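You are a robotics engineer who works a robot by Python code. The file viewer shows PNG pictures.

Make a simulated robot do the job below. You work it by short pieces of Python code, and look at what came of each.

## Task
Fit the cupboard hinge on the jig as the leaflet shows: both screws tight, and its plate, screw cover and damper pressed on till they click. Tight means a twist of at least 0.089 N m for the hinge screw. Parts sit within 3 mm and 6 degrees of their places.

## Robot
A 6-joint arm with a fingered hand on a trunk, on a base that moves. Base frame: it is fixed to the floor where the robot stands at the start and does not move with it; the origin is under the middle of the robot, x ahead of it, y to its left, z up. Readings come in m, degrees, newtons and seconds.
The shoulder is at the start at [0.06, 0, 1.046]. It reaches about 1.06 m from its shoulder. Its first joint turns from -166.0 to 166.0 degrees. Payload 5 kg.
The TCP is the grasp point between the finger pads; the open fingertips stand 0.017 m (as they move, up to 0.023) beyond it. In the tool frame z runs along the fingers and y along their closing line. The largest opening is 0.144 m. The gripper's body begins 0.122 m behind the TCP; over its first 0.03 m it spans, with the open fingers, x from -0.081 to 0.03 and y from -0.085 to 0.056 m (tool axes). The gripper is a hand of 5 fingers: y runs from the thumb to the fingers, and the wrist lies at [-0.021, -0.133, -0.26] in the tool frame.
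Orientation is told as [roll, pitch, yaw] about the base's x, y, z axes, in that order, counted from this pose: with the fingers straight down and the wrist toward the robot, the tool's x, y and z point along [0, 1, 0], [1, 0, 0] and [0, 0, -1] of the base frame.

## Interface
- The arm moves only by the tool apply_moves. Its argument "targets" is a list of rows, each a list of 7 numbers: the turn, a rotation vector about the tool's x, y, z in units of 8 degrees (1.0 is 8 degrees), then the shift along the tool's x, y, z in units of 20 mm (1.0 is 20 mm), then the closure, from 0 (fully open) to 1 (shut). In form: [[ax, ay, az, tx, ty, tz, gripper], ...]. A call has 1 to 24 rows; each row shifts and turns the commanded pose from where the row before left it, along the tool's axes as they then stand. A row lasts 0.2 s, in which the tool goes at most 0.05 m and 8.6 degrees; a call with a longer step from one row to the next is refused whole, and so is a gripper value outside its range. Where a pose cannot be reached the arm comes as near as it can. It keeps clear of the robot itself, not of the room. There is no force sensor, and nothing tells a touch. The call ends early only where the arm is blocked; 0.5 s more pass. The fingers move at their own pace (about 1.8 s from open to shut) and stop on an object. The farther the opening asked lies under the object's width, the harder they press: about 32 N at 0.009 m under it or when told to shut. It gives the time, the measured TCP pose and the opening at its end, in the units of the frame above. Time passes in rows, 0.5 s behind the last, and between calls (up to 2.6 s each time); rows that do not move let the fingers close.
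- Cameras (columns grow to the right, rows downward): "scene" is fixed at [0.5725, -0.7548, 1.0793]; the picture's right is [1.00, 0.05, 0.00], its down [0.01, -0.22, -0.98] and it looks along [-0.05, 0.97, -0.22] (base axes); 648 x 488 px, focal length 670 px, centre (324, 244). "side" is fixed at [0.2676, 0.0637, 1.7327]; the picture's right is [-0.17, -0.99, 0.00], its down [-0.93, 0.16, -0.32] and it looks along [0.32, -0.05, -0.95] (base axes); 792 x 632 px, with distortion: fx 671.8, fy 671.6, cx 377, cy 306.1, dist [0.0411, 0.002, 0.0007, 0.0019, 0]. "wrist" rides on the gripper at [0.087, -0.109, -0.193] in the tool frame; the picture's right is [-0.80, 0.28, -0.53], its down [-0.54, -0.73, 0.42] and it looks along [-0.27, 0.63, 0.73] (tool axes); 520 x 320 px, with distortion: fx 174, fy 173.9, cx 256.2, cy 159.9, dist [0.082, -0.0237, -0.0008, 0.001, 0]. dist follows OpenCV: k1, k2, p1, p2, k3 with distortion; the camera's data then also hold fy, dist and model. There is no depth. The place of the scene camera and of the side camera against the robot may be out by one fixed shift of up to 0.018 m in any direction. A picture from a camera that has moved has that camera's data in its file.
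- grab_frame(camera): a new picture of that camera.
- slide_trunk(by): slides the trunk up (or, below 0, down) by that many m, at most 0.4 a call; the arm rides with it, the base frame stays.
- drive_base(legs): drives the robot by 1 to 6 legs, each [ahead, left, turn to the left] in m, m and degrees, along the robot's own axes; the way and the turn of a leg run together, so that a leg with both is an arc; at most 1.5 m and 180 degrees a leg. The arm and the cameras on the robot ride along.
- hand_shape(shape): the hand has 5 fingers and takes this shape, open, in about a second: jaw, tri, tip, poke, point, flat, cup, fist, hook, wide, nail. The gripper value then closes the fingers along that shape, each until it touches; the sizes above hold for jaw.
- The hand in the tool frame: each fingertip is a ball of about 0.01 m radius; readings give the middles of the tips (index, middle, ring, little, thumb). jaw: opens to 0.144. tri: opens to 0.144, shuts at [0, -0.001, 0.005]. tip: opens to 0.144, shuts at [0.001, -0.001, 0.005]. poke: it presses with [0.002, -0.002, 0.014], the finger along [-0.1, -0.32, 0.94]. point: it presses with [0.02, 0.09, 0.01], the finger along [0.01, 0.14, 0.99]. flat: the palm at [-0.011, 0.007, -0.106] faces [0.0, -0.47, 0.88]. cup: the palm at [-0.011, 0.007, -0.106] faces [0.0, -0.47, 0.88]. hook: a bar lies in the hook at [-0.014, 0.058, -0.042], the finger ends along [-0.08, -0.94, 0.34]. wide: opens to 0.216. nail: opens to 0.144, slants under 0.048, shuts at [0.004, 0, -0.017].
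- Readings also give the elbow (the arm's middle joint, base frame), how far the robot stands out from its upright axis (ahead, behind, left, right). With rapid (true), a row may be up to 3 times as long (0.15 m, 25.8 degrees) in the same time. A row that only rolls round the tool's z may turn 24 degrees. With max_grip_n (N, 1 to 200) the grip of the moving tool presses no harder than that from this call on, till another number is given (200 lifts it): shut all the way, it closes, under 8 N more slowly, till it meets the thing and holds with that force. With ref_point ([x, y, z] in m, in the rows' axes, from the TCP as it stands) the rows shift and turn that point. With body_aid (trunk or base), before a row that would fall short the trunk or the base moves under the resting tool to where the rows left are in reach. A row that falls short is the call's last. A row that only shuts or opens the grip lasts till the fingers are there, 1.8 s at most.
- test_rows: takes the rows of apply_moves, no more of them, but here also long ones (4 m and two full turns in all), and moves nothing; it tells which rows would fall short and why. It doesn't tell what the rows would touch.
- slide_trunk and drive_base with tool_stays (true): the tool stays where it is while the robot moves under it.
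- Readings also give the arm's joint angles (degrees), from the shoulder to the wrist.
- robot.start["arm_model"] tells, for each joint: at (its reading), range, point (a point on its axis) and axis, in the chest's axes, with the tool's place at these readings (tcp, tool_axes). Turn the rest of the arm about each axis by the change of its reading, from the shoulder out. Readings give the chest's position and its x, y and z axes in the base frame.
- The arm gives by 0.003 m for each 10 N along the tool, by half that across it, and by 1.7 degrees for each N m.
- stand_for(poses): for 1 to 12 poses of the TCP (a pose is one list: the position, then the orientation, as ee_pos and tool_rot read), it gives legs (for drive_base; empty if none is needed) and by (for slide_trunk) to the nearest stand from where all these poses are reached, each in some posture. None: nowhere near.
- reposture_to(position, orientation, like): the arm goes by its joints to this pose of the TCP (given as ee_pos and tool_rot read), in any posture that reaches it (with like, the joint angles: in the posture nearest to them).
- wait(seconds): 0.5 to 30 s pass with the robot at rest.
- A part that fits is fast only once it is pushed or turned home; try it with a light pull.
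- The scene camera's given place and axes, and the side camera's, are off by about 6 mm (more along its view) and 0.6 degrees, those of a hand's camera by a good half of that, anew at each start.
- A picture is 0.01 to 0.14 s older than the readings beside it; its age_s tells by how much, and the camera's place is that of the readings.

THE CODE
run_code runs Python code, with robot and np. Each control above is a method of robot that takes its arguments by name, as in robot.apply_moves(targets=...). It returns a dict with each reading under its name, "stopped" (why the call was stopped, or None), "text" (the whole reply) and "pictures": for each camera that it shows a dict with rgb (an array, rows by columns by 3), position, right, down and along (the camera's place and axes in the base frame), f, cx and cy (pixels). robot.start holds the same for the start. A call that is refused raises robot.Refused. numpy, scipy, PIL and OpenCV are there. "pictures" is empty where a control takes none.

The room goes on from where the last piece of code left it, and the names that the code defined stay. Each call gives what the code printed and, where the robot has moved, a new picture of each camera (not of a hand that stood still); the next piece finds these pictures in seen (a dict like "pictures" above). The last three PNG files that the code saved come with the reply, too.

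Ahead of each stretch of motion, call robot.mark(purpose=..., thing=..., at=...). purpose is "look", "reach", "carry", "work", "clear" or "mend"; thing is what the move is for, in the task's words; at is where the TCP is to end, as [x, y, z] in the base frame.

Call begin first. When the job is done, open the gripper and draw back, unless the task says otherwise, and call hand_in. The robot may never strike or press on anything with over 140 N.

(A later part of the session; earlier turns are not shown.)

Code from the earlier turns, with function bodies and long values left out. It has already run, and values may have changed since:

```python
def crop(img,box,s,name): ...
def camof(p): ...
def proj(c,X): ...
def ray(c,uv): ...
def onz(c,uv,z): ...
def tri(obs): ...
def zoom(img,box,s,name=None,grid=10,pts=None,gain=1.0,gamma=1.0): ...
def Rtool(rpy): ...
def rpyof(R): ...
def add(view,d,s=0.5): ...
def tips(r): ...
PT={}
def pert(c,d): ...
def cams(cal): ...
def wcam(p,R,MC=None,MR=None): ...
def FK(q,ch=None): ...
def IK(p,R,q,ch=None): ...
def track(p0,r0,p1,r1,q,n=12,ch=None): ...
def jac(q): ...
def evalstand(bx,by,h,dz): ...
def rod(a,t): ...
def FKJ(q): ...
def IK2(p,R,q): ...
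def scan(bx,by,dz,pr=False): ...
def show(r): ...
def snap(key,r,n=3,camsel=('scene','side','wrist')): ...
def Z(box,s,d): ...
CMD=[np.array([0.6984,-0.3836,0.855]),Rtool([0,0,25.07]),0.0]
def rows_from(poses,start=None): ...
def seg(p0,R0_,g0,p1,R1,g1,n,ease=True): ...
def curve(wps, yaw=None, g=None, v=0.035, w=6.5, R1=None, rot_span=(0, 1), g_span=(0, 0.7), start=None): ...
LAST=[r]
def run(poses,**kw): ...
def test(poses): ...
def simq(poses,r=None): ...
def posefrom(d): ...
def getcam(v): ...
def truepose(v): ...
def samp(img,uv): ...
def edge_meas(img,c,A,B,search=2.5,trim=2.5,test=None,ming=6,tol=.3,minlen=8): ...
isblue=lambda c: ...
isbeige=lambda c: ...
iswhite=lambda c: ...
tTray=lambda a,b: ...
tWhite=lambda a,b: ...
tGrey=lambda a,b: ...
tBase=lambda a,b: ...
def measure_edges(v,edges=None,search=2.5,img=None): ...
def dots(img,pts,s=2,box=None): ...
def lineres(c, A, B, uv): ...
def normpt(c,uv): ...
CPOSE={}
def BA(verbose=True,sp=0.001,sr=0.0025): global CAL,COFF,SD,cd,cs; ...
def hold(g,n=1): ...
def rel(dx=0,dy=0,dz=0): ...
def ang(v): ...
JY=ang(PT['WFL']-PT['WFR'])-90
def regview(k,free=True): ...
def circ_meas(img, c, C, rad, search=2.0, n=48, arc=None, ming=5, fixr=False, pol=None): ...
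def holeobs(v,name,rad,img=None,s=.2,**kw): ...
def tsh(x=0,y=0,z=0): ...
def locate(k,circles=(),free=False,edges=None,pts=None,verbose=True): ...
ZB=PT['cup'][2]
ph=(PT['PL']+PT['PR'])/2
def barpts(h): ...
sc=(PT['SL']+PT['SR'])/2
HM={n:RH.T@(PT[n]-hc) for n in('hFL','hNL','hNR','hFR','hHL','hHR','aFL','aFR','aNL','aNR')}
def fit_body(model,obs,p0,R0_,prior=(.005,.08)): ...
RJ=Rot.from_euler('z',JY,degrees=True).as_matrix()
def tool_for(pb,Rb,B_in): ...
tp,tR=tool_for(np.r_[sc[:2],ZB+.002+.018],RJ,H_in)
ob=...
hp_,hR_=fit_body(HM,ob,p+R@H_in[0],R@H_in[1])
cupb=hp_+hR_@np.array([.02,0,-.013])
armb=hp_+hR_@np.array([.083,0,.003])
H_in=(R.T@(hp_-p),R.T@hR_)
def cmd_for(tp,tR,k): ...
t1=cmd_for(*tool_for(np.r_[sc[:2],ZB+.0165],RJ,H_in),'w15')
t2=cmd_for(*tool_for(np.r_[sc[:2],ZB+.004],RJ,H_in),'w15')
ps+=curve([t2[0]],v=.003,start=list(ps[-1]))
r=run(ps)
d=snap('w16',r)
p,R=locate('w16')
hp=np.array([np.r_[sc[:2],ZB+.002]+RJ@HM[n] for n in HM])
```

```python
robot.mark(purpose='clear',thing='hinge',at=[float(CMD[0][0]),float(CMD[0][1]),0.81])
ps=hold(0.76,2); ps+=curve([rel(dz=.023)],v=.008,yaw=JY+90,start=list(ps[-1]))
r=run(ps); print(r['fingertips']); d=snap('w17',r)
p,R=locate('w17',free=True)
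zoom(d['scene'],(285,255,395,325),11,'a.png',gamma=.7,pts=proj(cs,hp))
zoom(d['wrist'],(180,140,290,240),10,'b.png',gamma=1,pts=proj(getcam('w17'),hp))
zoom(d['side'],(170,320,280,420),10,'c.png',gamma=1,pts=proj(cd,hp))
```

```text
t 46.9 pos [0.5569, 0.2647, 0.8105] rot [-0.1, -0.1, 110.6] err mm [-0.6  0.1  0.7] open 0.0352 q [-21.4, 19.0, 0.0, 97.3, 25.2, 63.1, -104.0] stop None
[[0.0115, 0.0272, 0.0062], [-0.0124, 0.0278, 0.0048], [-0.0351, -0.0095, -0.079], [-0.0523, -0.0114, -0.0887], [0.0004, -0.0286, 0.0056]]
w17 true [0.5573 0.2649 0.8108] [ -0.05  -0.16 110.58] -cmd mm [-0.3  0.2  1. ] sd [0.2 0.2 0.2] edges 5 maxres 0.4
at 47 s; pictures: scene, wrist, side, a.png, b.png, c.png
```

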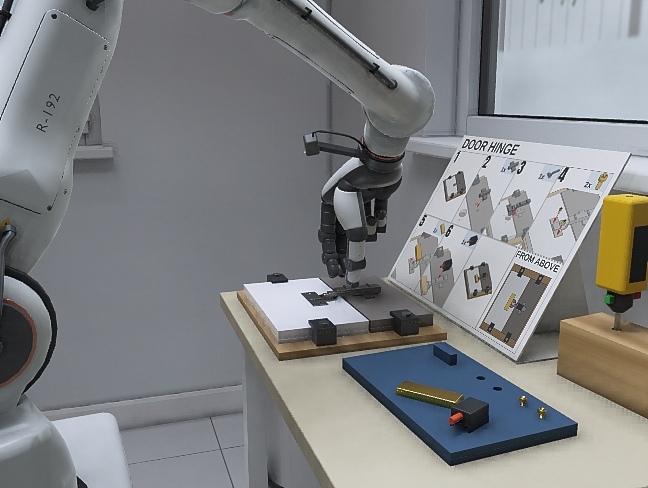

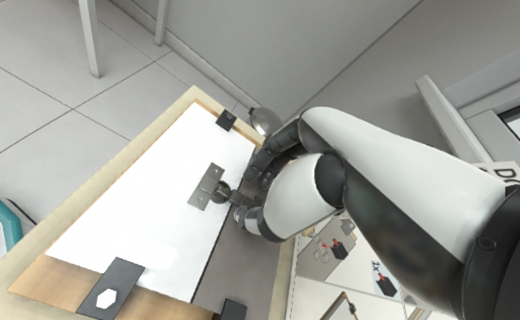

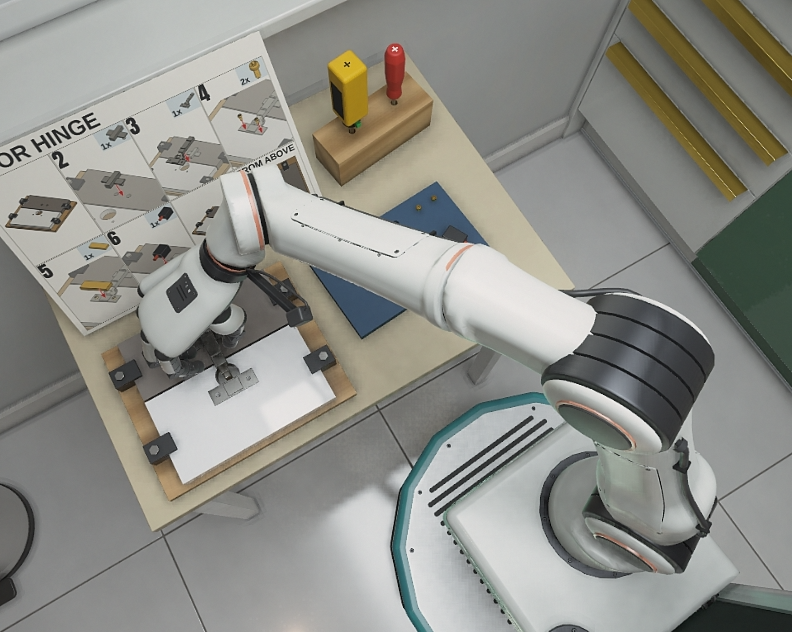

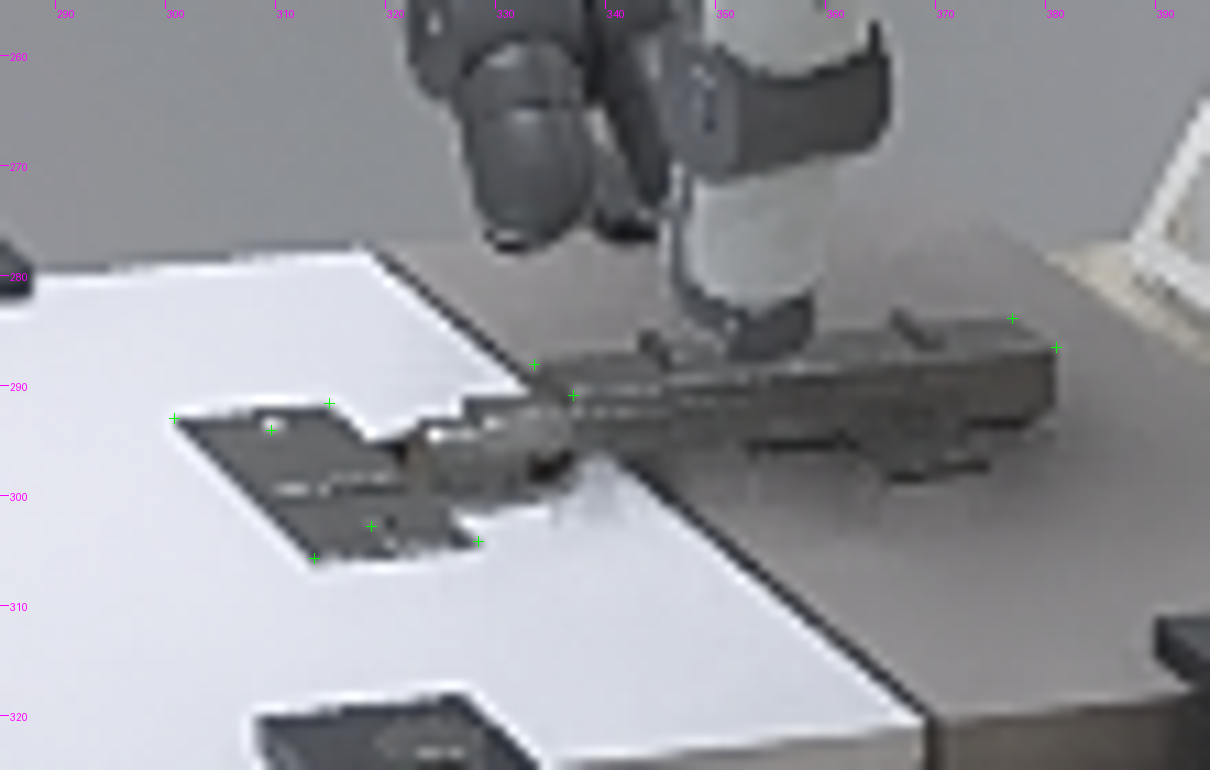

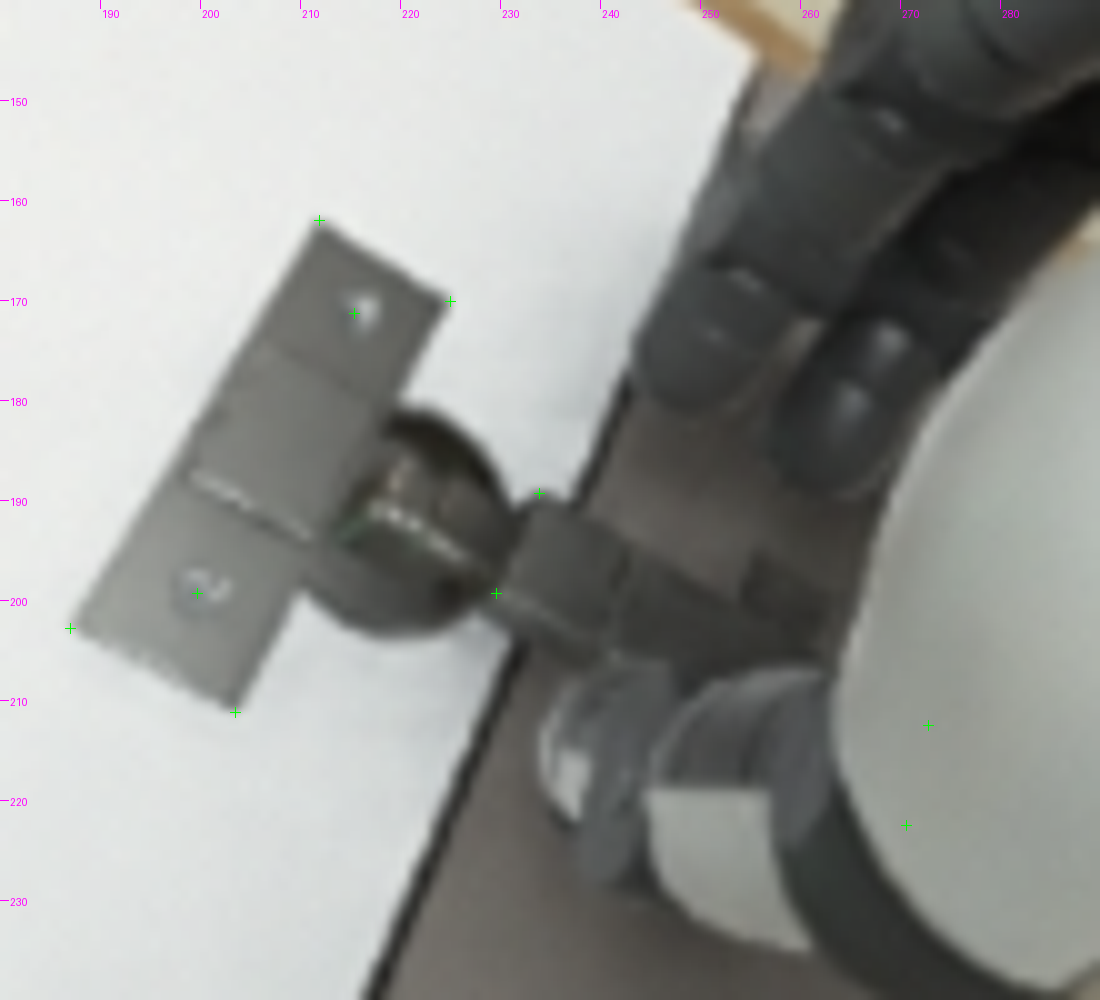

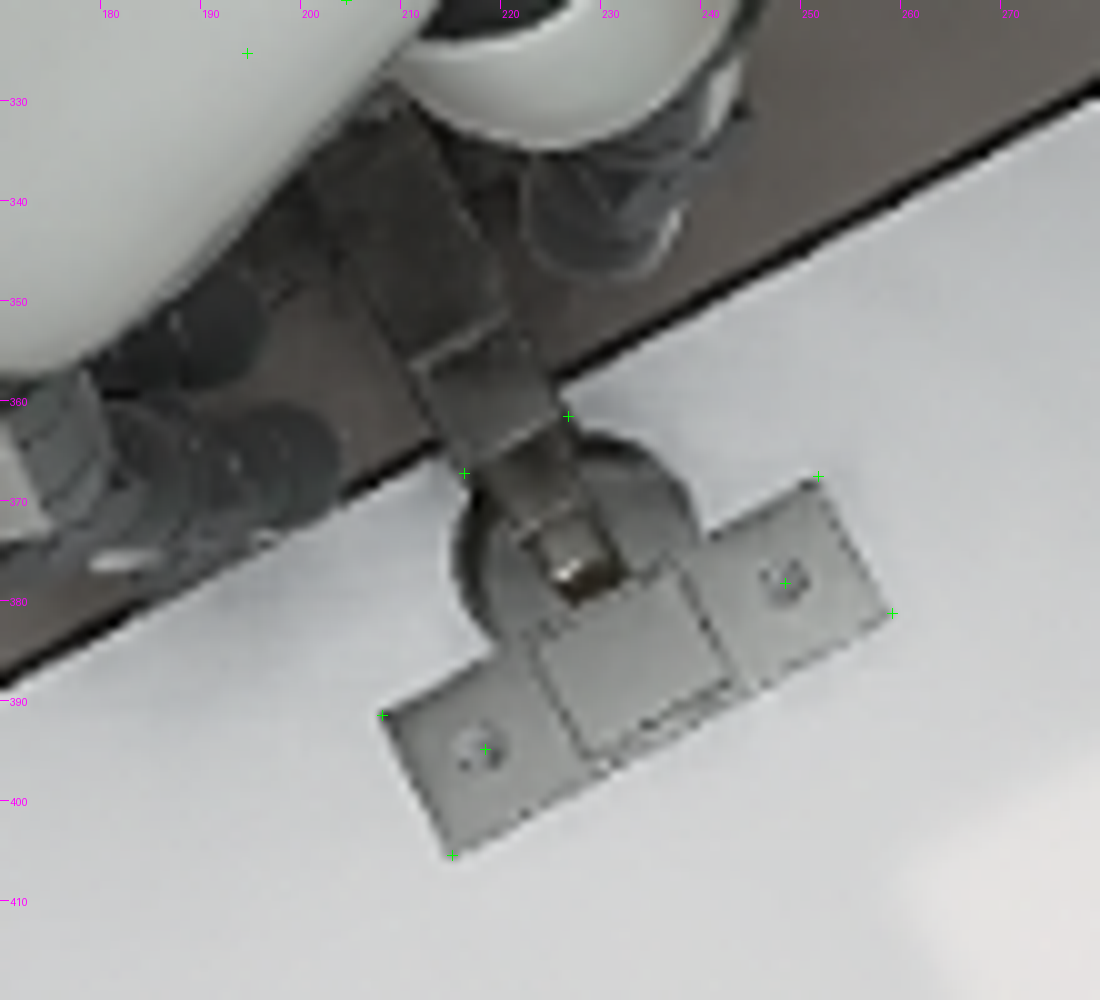

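```python
r=run(curve([[0.562,0.255,0.835],[0.585,0.22,0.85]],v=.02,yaw=100))
robot.mark(purpose='reach',thing='hinge screw',at=[float(PT['s1'][0]),float(PT['s1'][1]),0.755])
r=robot.hand_shape(shape='nail'); print(r['fingertips'],r['opening']); LAST[0]=r; CMD[2]=0.0
ps=curve([[0.70,0.02,0.85],[PT['s1'][0],PT['s1'][1],0.795]],yaw=20,g=0.85,w=5.5)
test(ps); simq(ps)
r=run(ps); print(r['fingertips']); d=snap('w18',r)
p,R=locate('w18',free=True)
zoom(d['scene'],(470,310,580,425),11,'a.png',gamma=.7,pts=proj(cs,np.r_[p+np.array(r['fingertips'])@R.T,[p]]))
zoom(d['wrist'],(200,150,300,250),10,'b.png',gamma=.7,pts=proj(getcam('w18'),np.r_[p+np.array(r['fingertips'])@R.T,[PT['s1'],PT['s2']]]))
```

```text
t 48.1 pos [0.5834, 0.2209, 0.8518] rot [0.3, 0.1, 100.1] err mm [-1.6  0.9  1.8] open 0.0352 q [-16.7, 11.7, 0.0, 101.2, 23.1, 62.3, -95.7] stop None
[[0.0007, 0.0805, 0.0036], [-0.0127, -0.0048, -0.0639], [-0.035, -0.0102, -0.078], [-0.0523, -0.0114, -0.0887], [-0.0001, -0.0814, 0.0034]] 0.1368
every row is in reach
fingertips at the last pose, as now bent (base frame): [[0.827, -0.044, 0.791], [0.751, -0.086, 0.862], [0.754, -0.108, 0.873], [0.759, -0.124, 0.883], [0.673, -0.1, 0.792]]
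end q [ 10.  -1.   0. 125.   3.  23. -18.] minsv 0.044 max dq 7.1 e 0.0
t 53.3 pos [0.7516, -0.0723, 0.7952] rot [0.1, 0.0, 20.0] err mm [-0.2  0.1  0.2] open 0.0216 q [9.8, -1.4, 0.0, 125.2, 3.2, 22.6, -17.9] stop None
[[0.0039, 0.0189, -0.0162], [-0.0112, -0.0045, -0.0683], [-0.0347, -0.0099, -0.0792], [-0.052, -0.0116, -0.0881], [0.0029, -0.0217, -0.0188]]
w18 true [ 0.7514 -0.0724  0.7953] [ 0.12 -0.04 20.06] -cmd mm [-0.4  0.   0.3] sd [0.2 0.2 0.3] edges 5 maxres 0.5
at 53 s; pictures: scene, wrist, side, a.png, b.png
```

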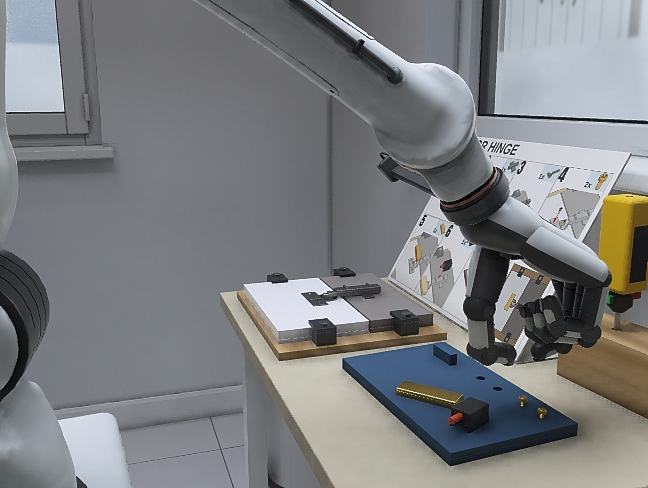

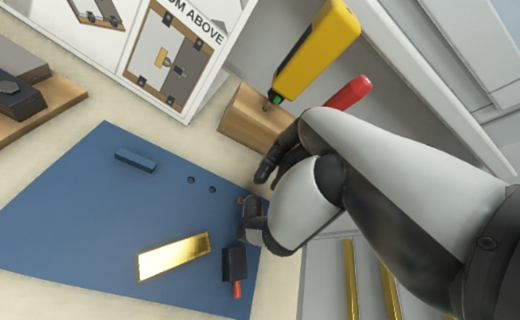

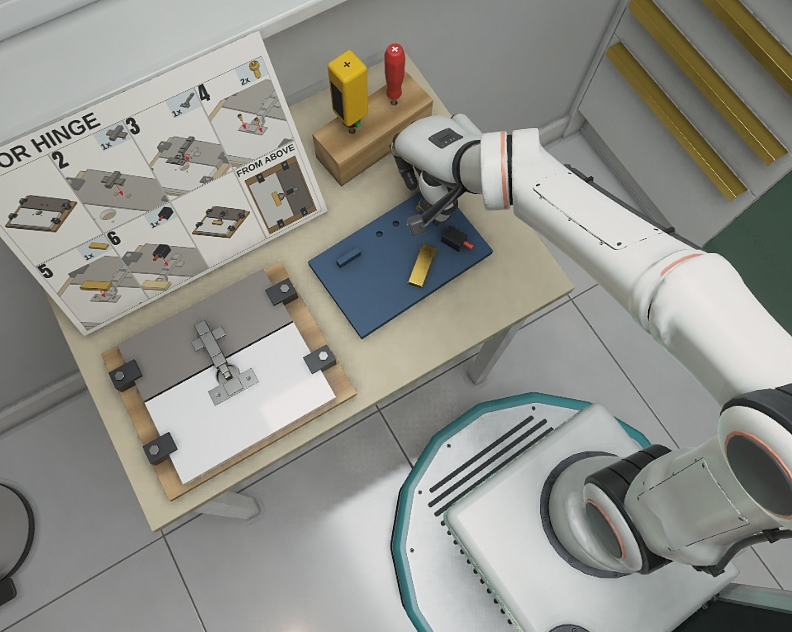

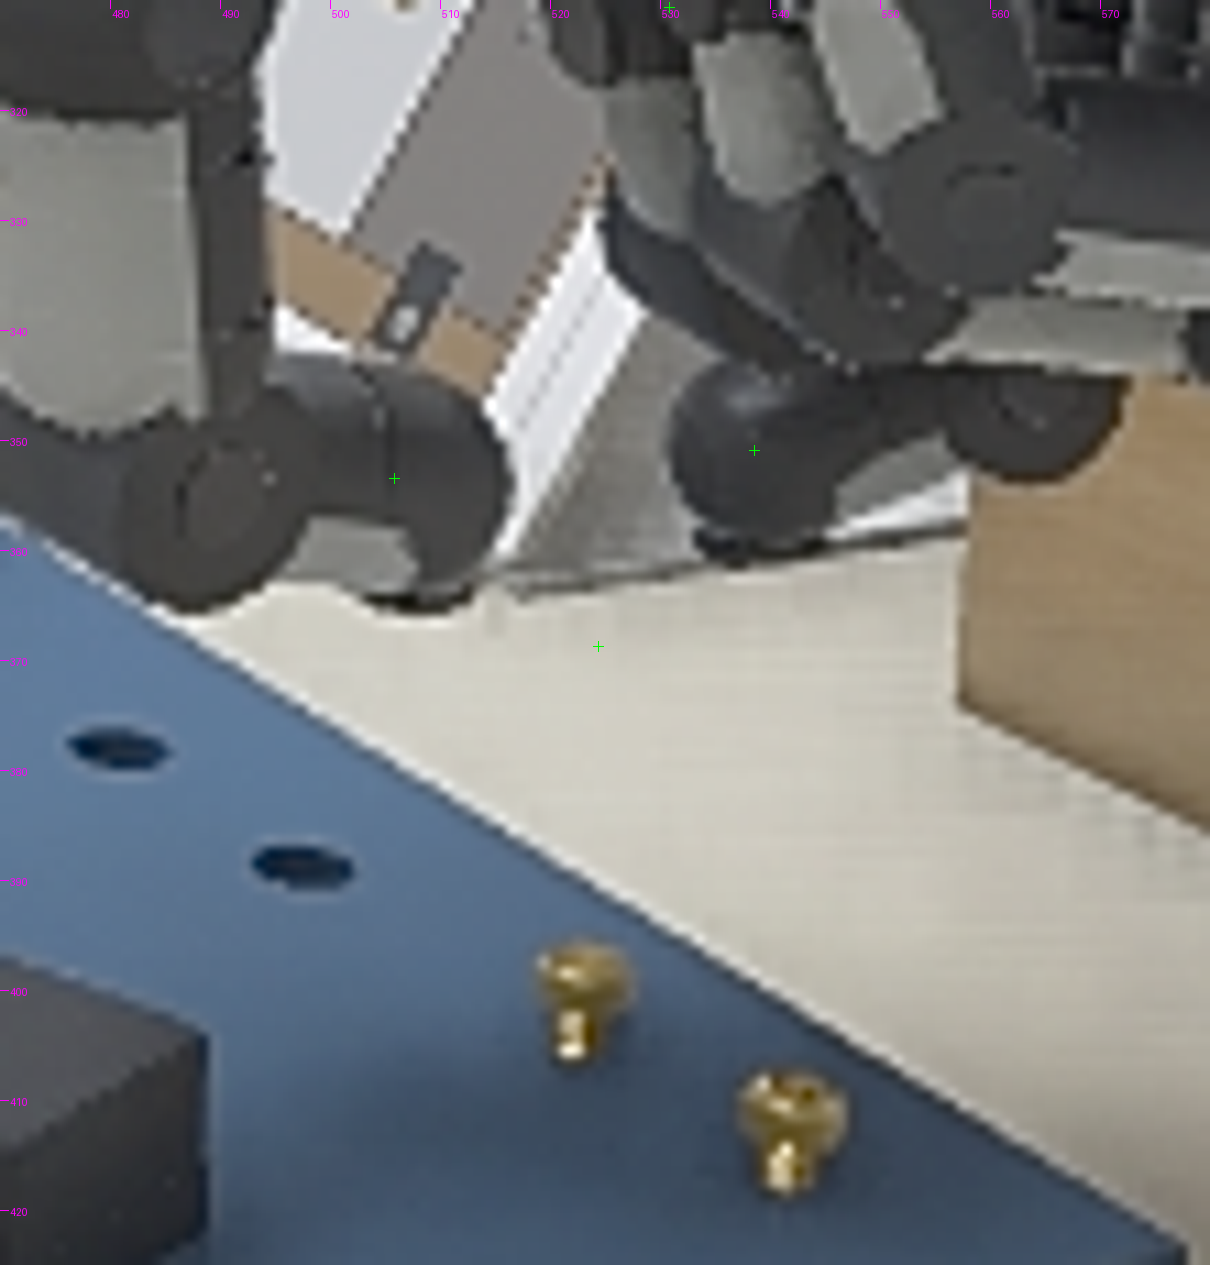

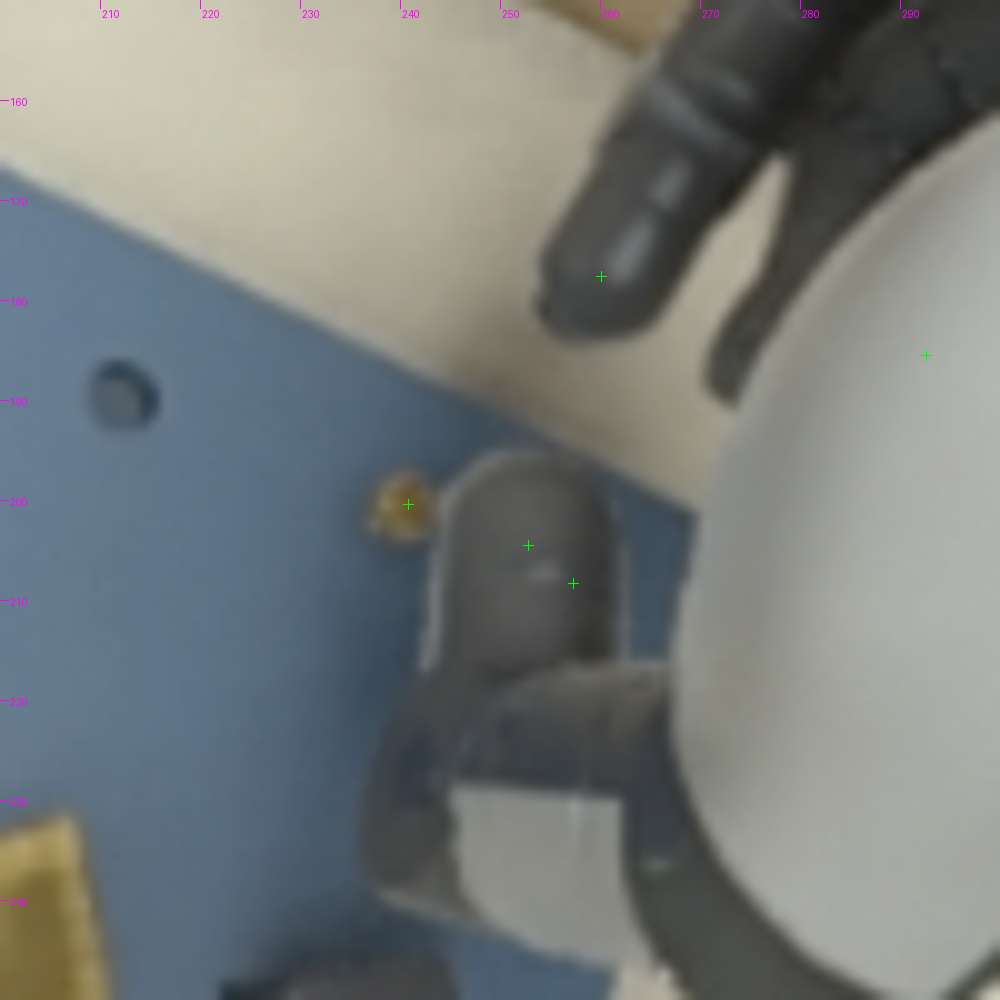

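```python
ZT=PT['TNL'][2]
tg=PT['s1']-R@np.array([.0035,-.001,0])-(p-CMD[0]); print(tg)
ps=curve([[tg[0],tg[1],0.775],[tg[0],tg[1],0.7492]],v=.009)
r=run(ps,max_grip_n=5); print(r['fingertips']); d=snap('w19',r)
p,R=locate('w19',free=True); print('screw in tool',R.T@(PT['s1']-p))
zoom(d['scene'],(470,345,580,430),11,'a.png',gamma=.7,pts=proj(cs,np.r_[p+np.array(r['fingertips'])@R.T,[p]]))
zoom(d['wrist'],(215,160,295,240),12,'b.png',gamma=.6,pts=proj(getcam('w19'),np.r_[p+np.array(r['fingertips'])@R.T,[PT['s1'],PT['s2']]]))
```

```text
[ 0.7544 -0.0754  0.7619]
t 55.5 pos [0.7531, -0.0754, 0.749] rot [-0.1, 0.0, 20.2] err mm [-1.3  0.  -0.2] open 0.0208 q [10.1, 3.2, 0.0, 127.6, 10.5, 14.7, -21.7] stop None
[[0.0037, 0.0204, -0.0159], [-0.0117, -0.0048, -0.0671], [-0.0352, -0.0098, -0.0781], [-0.0514, -0.0124, -0.0868], [0.0028, -0.0216, -0.0179]]
w19 true [ 0.7539 -0.0752  0.7487] [-0.09 -0.03 20.18] -cmd mm [-0.5  0.2 -0.5] sd [0.1 0.1 0.2] edges 5 maxres 0.8
screw in tool [ 0.0033 -0.0009 -0.0135]
at 56 s; pictures: scene, wrist, side, a.png, b.png
```

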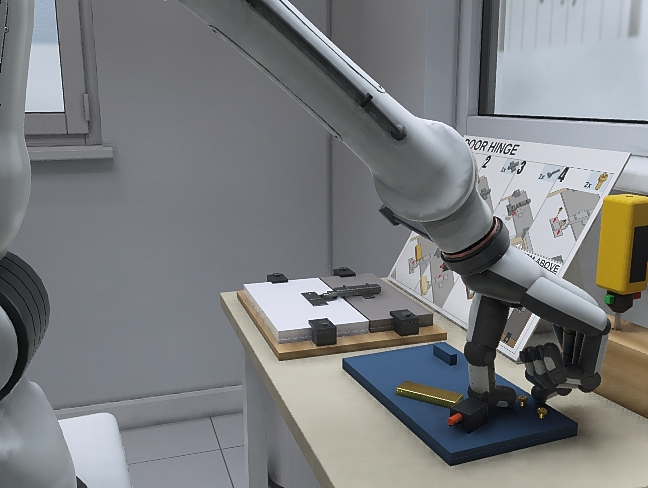

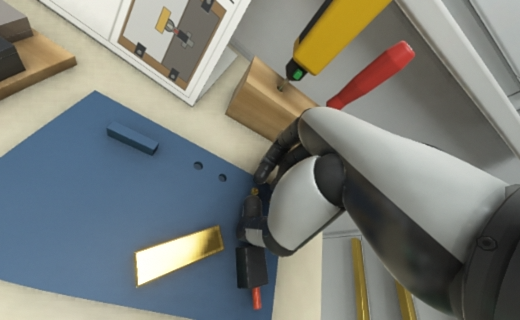

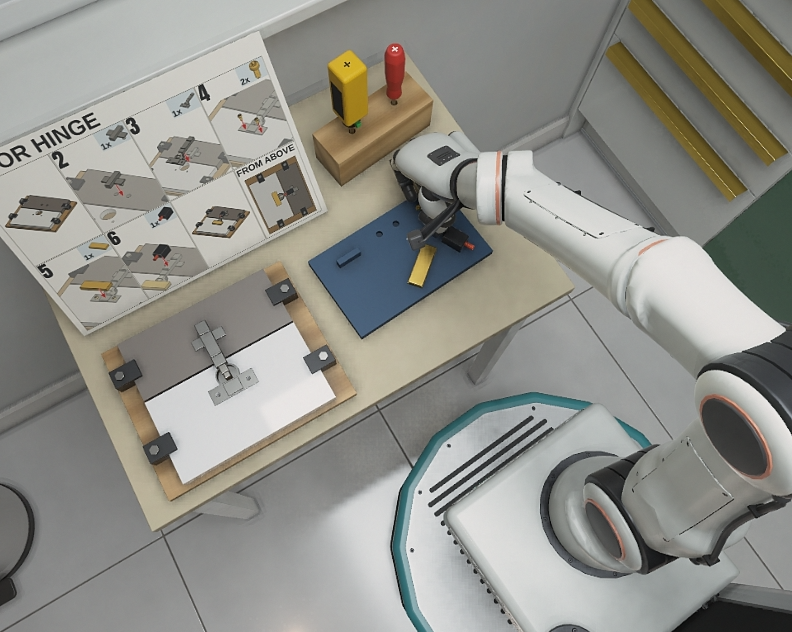

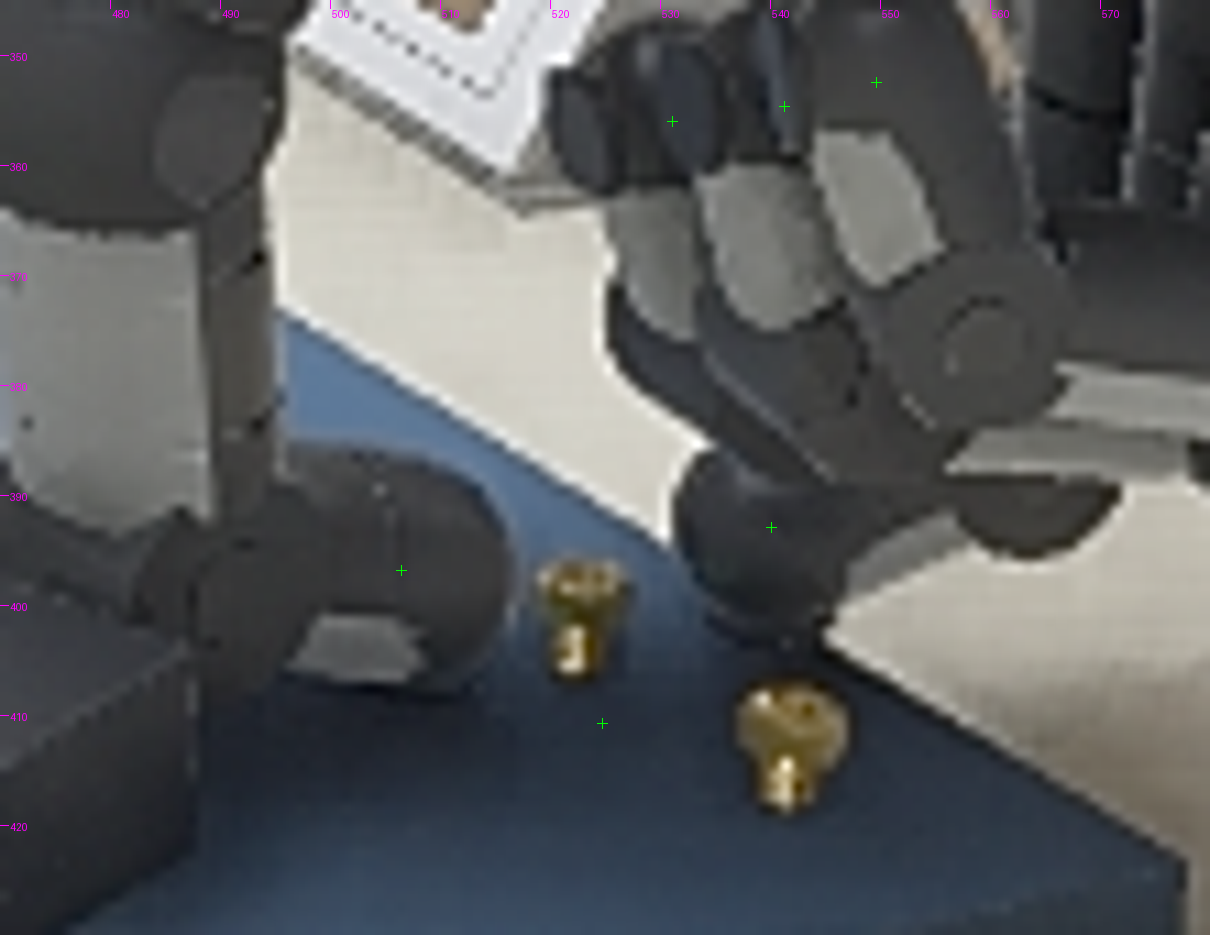

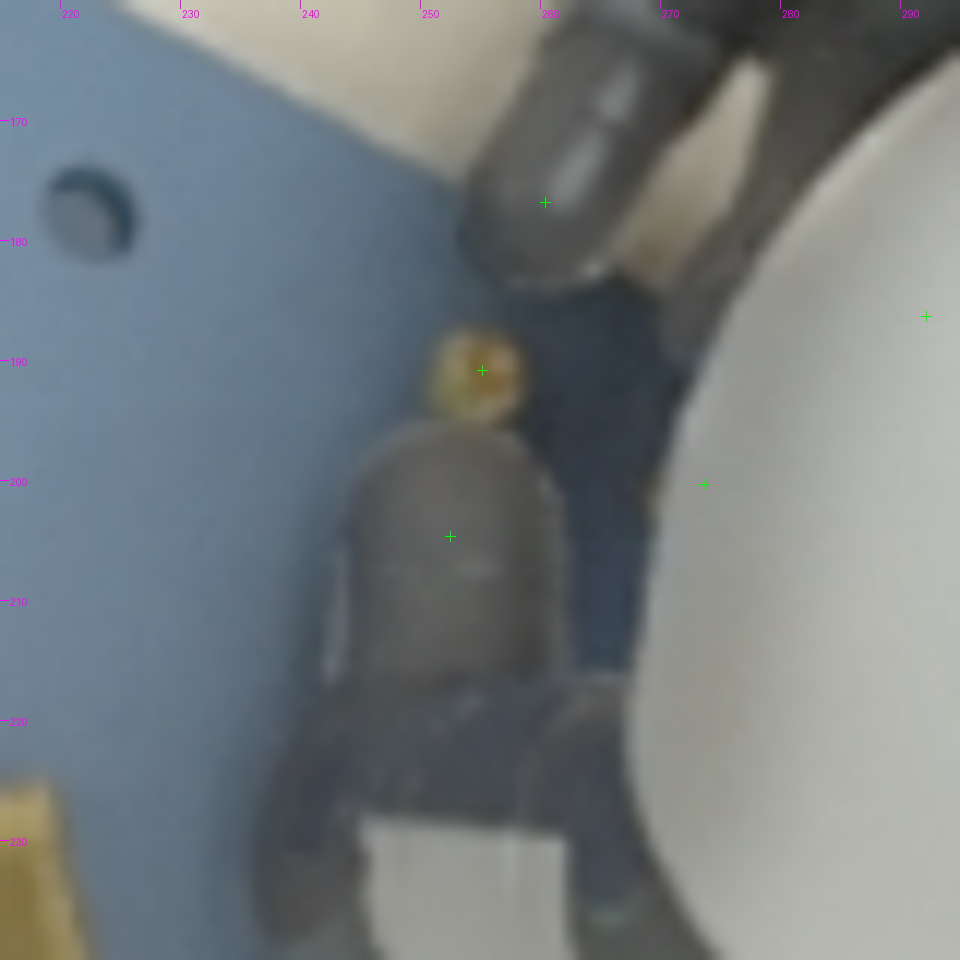

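```python
ps=[(rel(dz=-.0006),CMD[1],CMD[2])]; ps+=[(ps[-1][0],ps[-1][1],1.0)]*2
r=run(ps,max_grip_n=5); print(r['fingertips']); d=snap('w20',r)
p,R=locate('w20',free=True); print('screw in tool',R.T@(PT['s1']-p))
zoom(d['scene'],(485,370,560,425),16,'a.png',gamma=.6,pts=proj(cs,np.r_[p+np.array(r['fingertips'])@R.T,[p]]))
zoom(d['wrist'],(225,165,285,225),16,'b.png',gamma=.6,pts=proj(getcam('w20'),np.r_[p+np.array(r['fingertips'])@R.T,[PT['s1'],PT['s2']]]))
```

```text
t 57.4 pos [0.7522, -0.0746, 0.7492] rot [0.0, 0.0, 20.2] err mm [-2.2  0.8  0.6] open 0.0039 q [10.0, 3.1, 0.0, 127.7, 10.4, 14.6, -21.5] stop None
[[0.0048, 0.0101, -0.0176], [-0.0118, -0.0042, -0.0762], [-0.0347, -0.0105, -0.0865], [-0.0517, -0.01, -0.0955], [0.0036, -0.0141, -0.0188]]
w20 true [ 0.7532 -0.0748  0.7487] [-0.05 -0.03 20.19] -cmd mm [-1.2  0.6  0.1] sd [0.1 0.1 0.2] edges 5 maxres 1.0
screw in tool [ 0.0027 -0.0005 -0.0136]
at 57 s; pictures: scene, wrist, side, a.png, b.png
```

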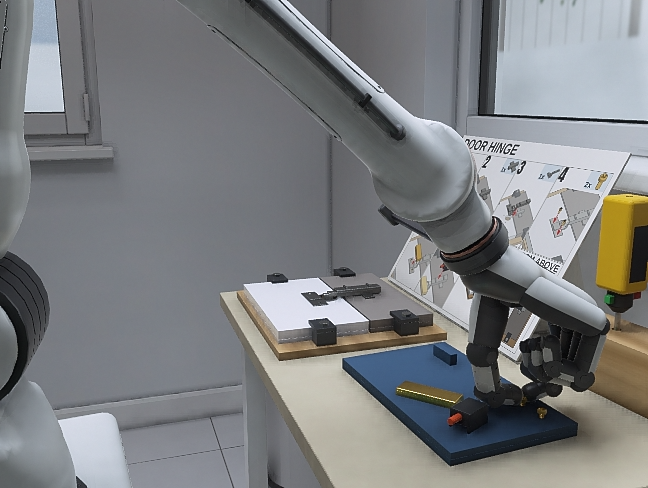

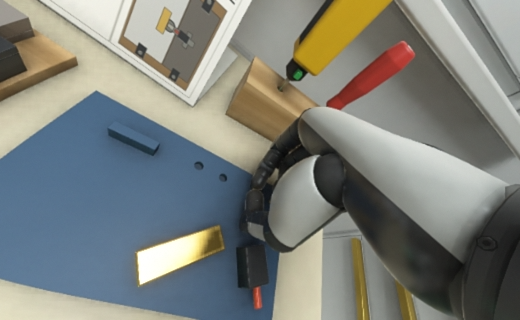

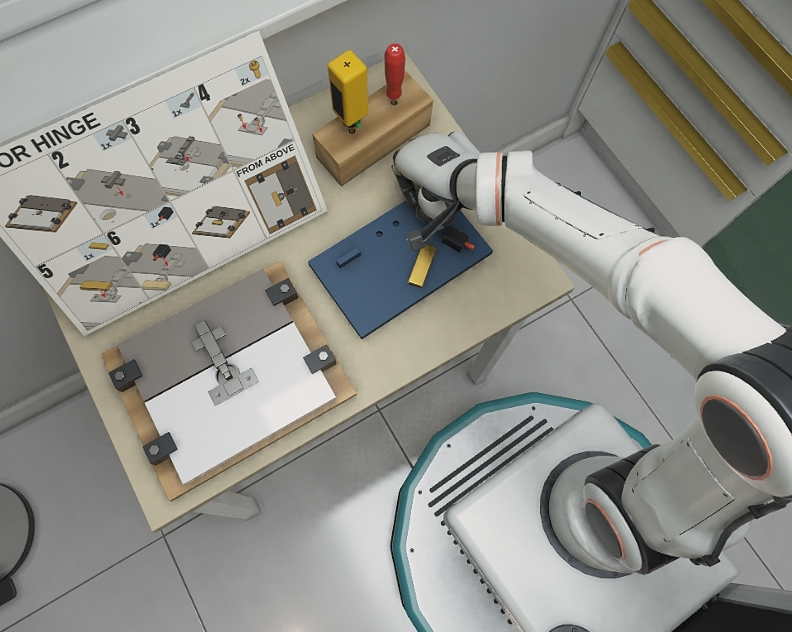

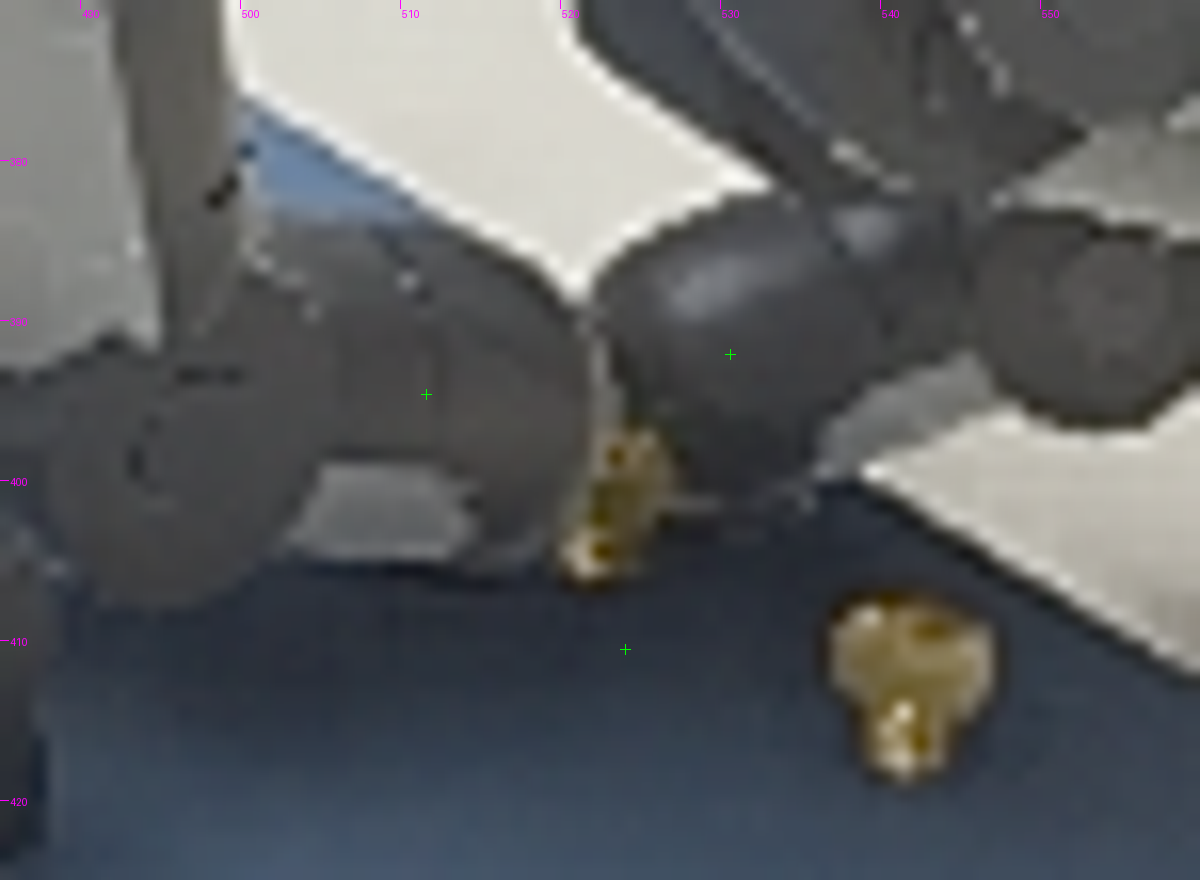

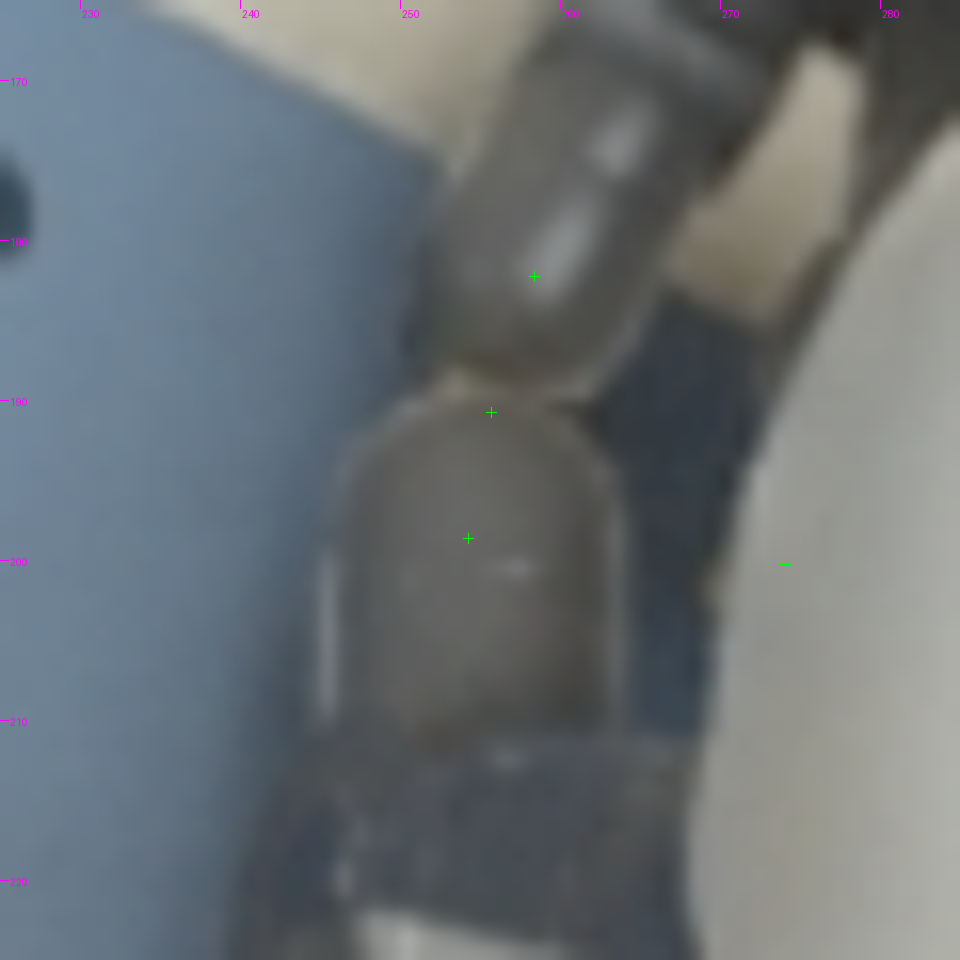

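```python
robot.mark(purpose='carry',thing='hinge screw',at=[float(PT['SL'][0]),float(PT['SL'][1]),0.772])
r=run(curve([rel(dz=.005)],v=.003)); print(r['fingertips']); d=snap('w21',r)
p,R=locate('w21',free=True)
zoom(d['scene'],(485,370,560,425),16,'a.png',gamma=.6,pts=proj(cs,np.r_[p+np.array(r['fingertips'])@R.T,[p]]))
zoom(d['wrist'],(225,165,285,225),16,'b.png',gamma=.6)
```

```text
t 58.3 pos [0.7539, -0.0754, 0.753] rot [-0.1, 0.0, 20.2] err mm [-0.5  0.  -0.6] open 0.0011 q [10.0, 2.7, 0.0, 127.4, 9.5, 15.4, -21.0] stop None
[[0.0048, 0.009, -0.0162], [-0.0121, -0.0035, -0.078], [-0.0349, -0.008, -0.0875], [-0.0518, -0.0096, -0.0955], [0.0043, -0.0137, -0.0179]]
w21 true [ 0.7537 -0.0748  0.7532] [-0.08 -0.03 20.2 ] -cmd mm [-0.7  0.6 -0.4] sd [0.1 0.1 0.2] edges 5 maxres 0.6
at 58 s; pictures: scene, wrist, side, a.png, b.png
```

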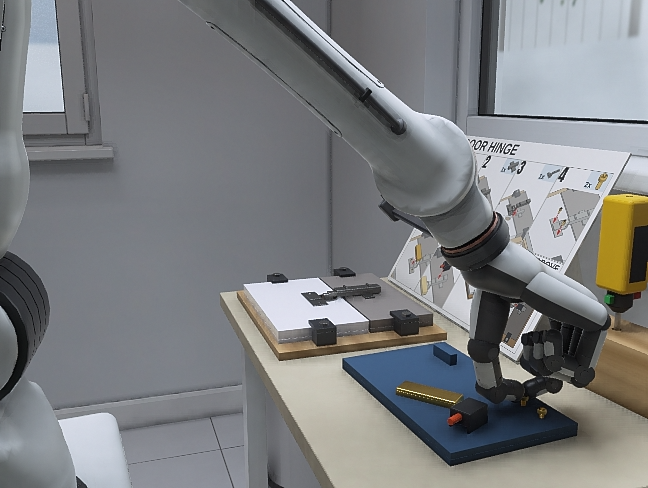

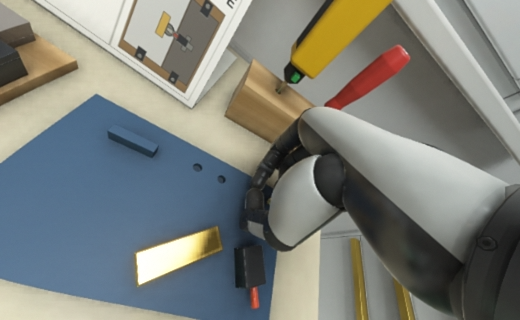

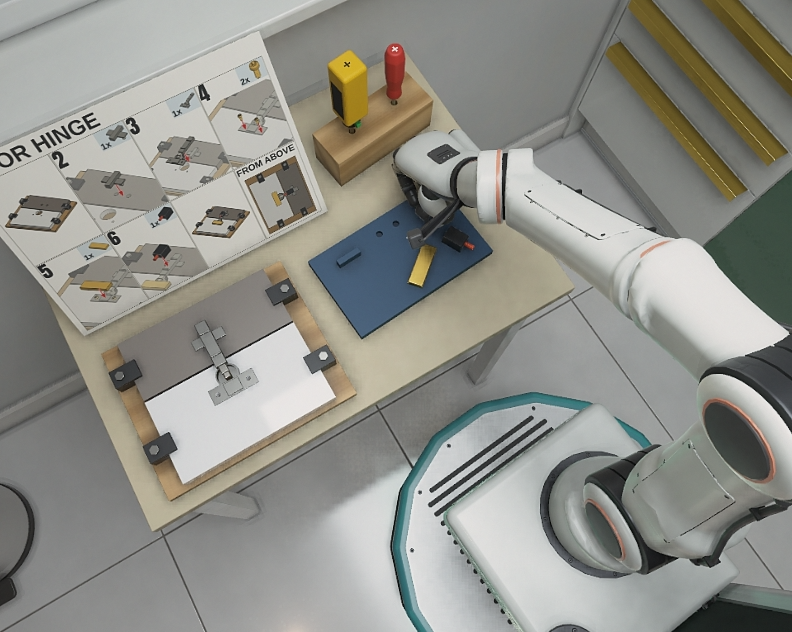

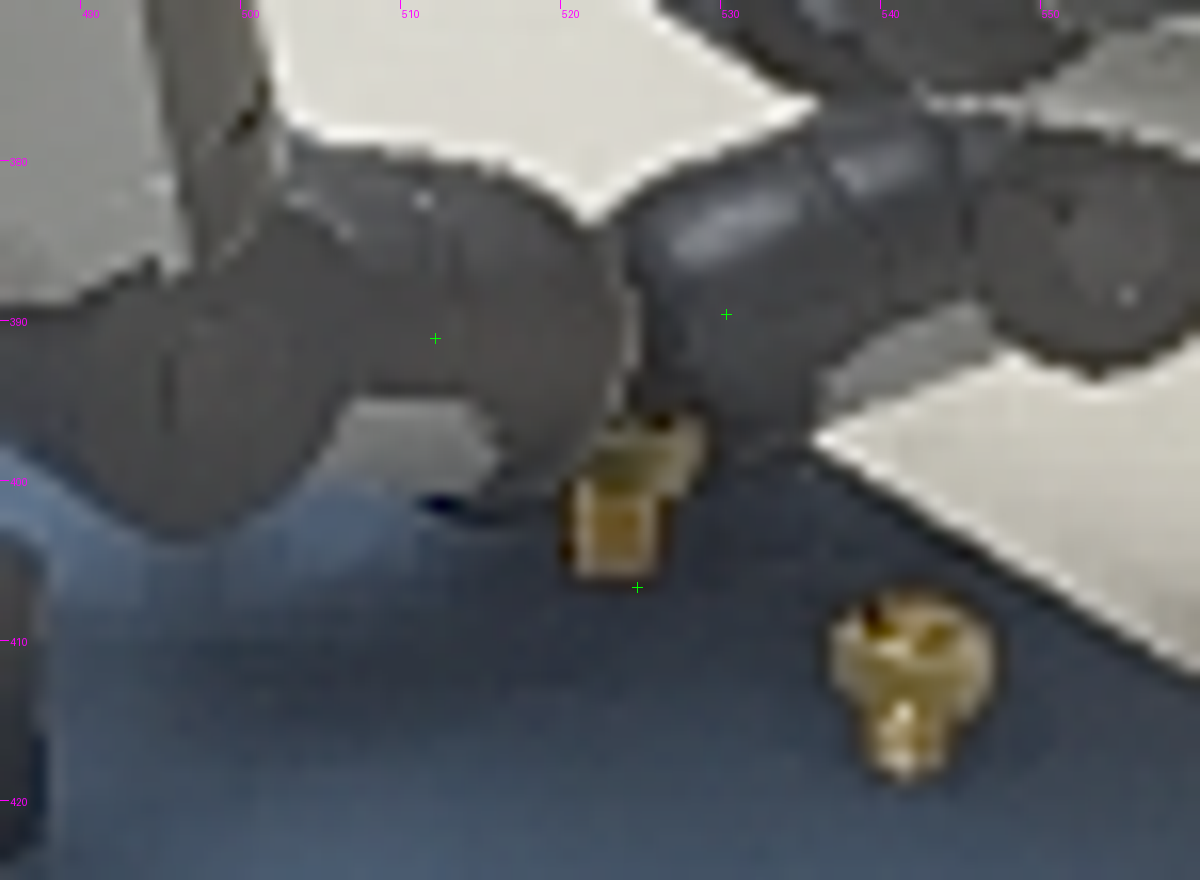

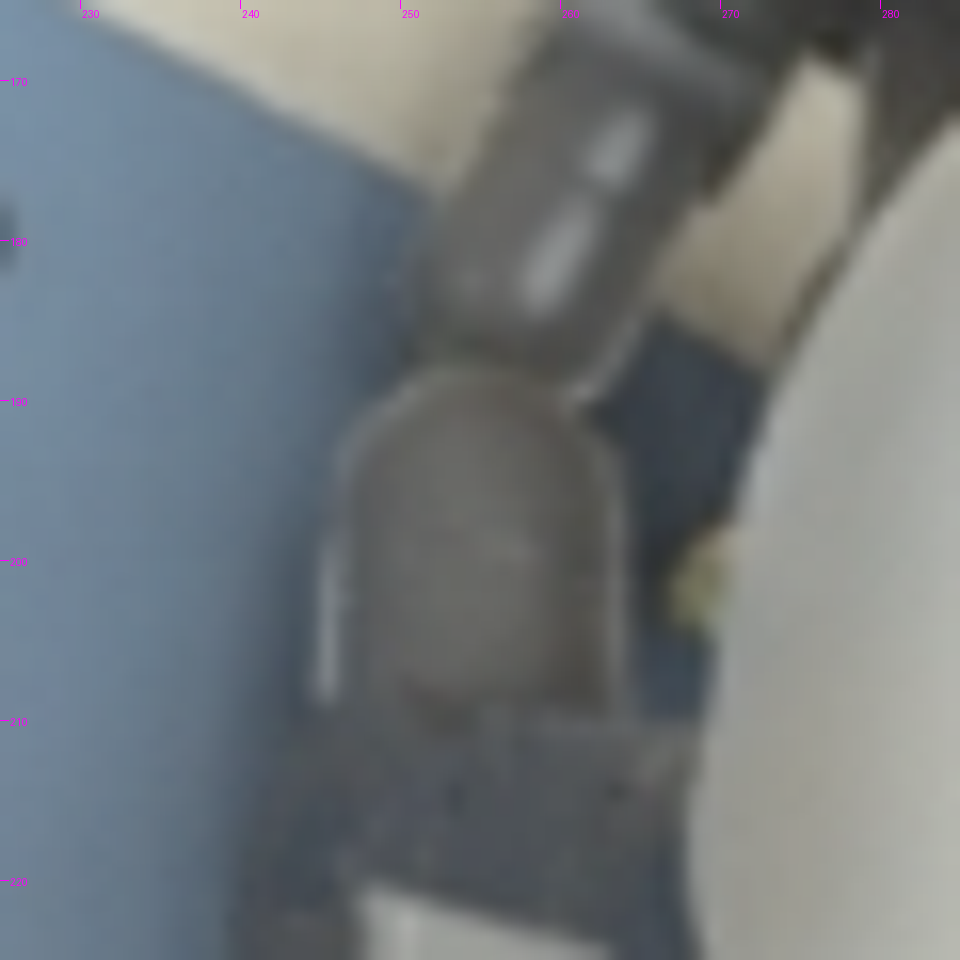

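```python
r=run(curve([rel(dz=.003)],v=.003)); print(r['fingertips']); d=snap('w22',r)
p,R=locate('w22',free=True)
zoom(d['scene'],(485,370,560,425),16,'a.png',gamma=.6,pts=proj(cs,np.r_[p+np.array(r['fingertips'])@R.T,[p]]))
zoom(d['wrist'],(225,165,285,225),16,'b.png',gamma=.6)
```

```text
t 59.2 pos [0.7534, -0.0735, 0.7576] rot [-0.1, 0.0, 20.2] err mm [-1.   1.9  1. ] open 0.001 q [9.9, 2.3, 0.0, 127.2, 8.6, 15.9, -20.3] stop None
[[0.0048, 0.009, -0.0162], [-0.0122, -0.0039, -0.0755], [-0.0354, -0.0083, -0.0867], [-0.0522, -0.0102, -0.0952], [0.0033, -0.0117, -0.0185]]
w22 true [ 0.7537 -0.0741  0.7567] [-0.11 -0.06 20.19] -cmd mm [-0.7  1.3  0.1] sd [0.1 0.1 0.3] edges 5 maxres 0.9
at 59 s; pictures: scene, wrist, side, a.png, b.png
```

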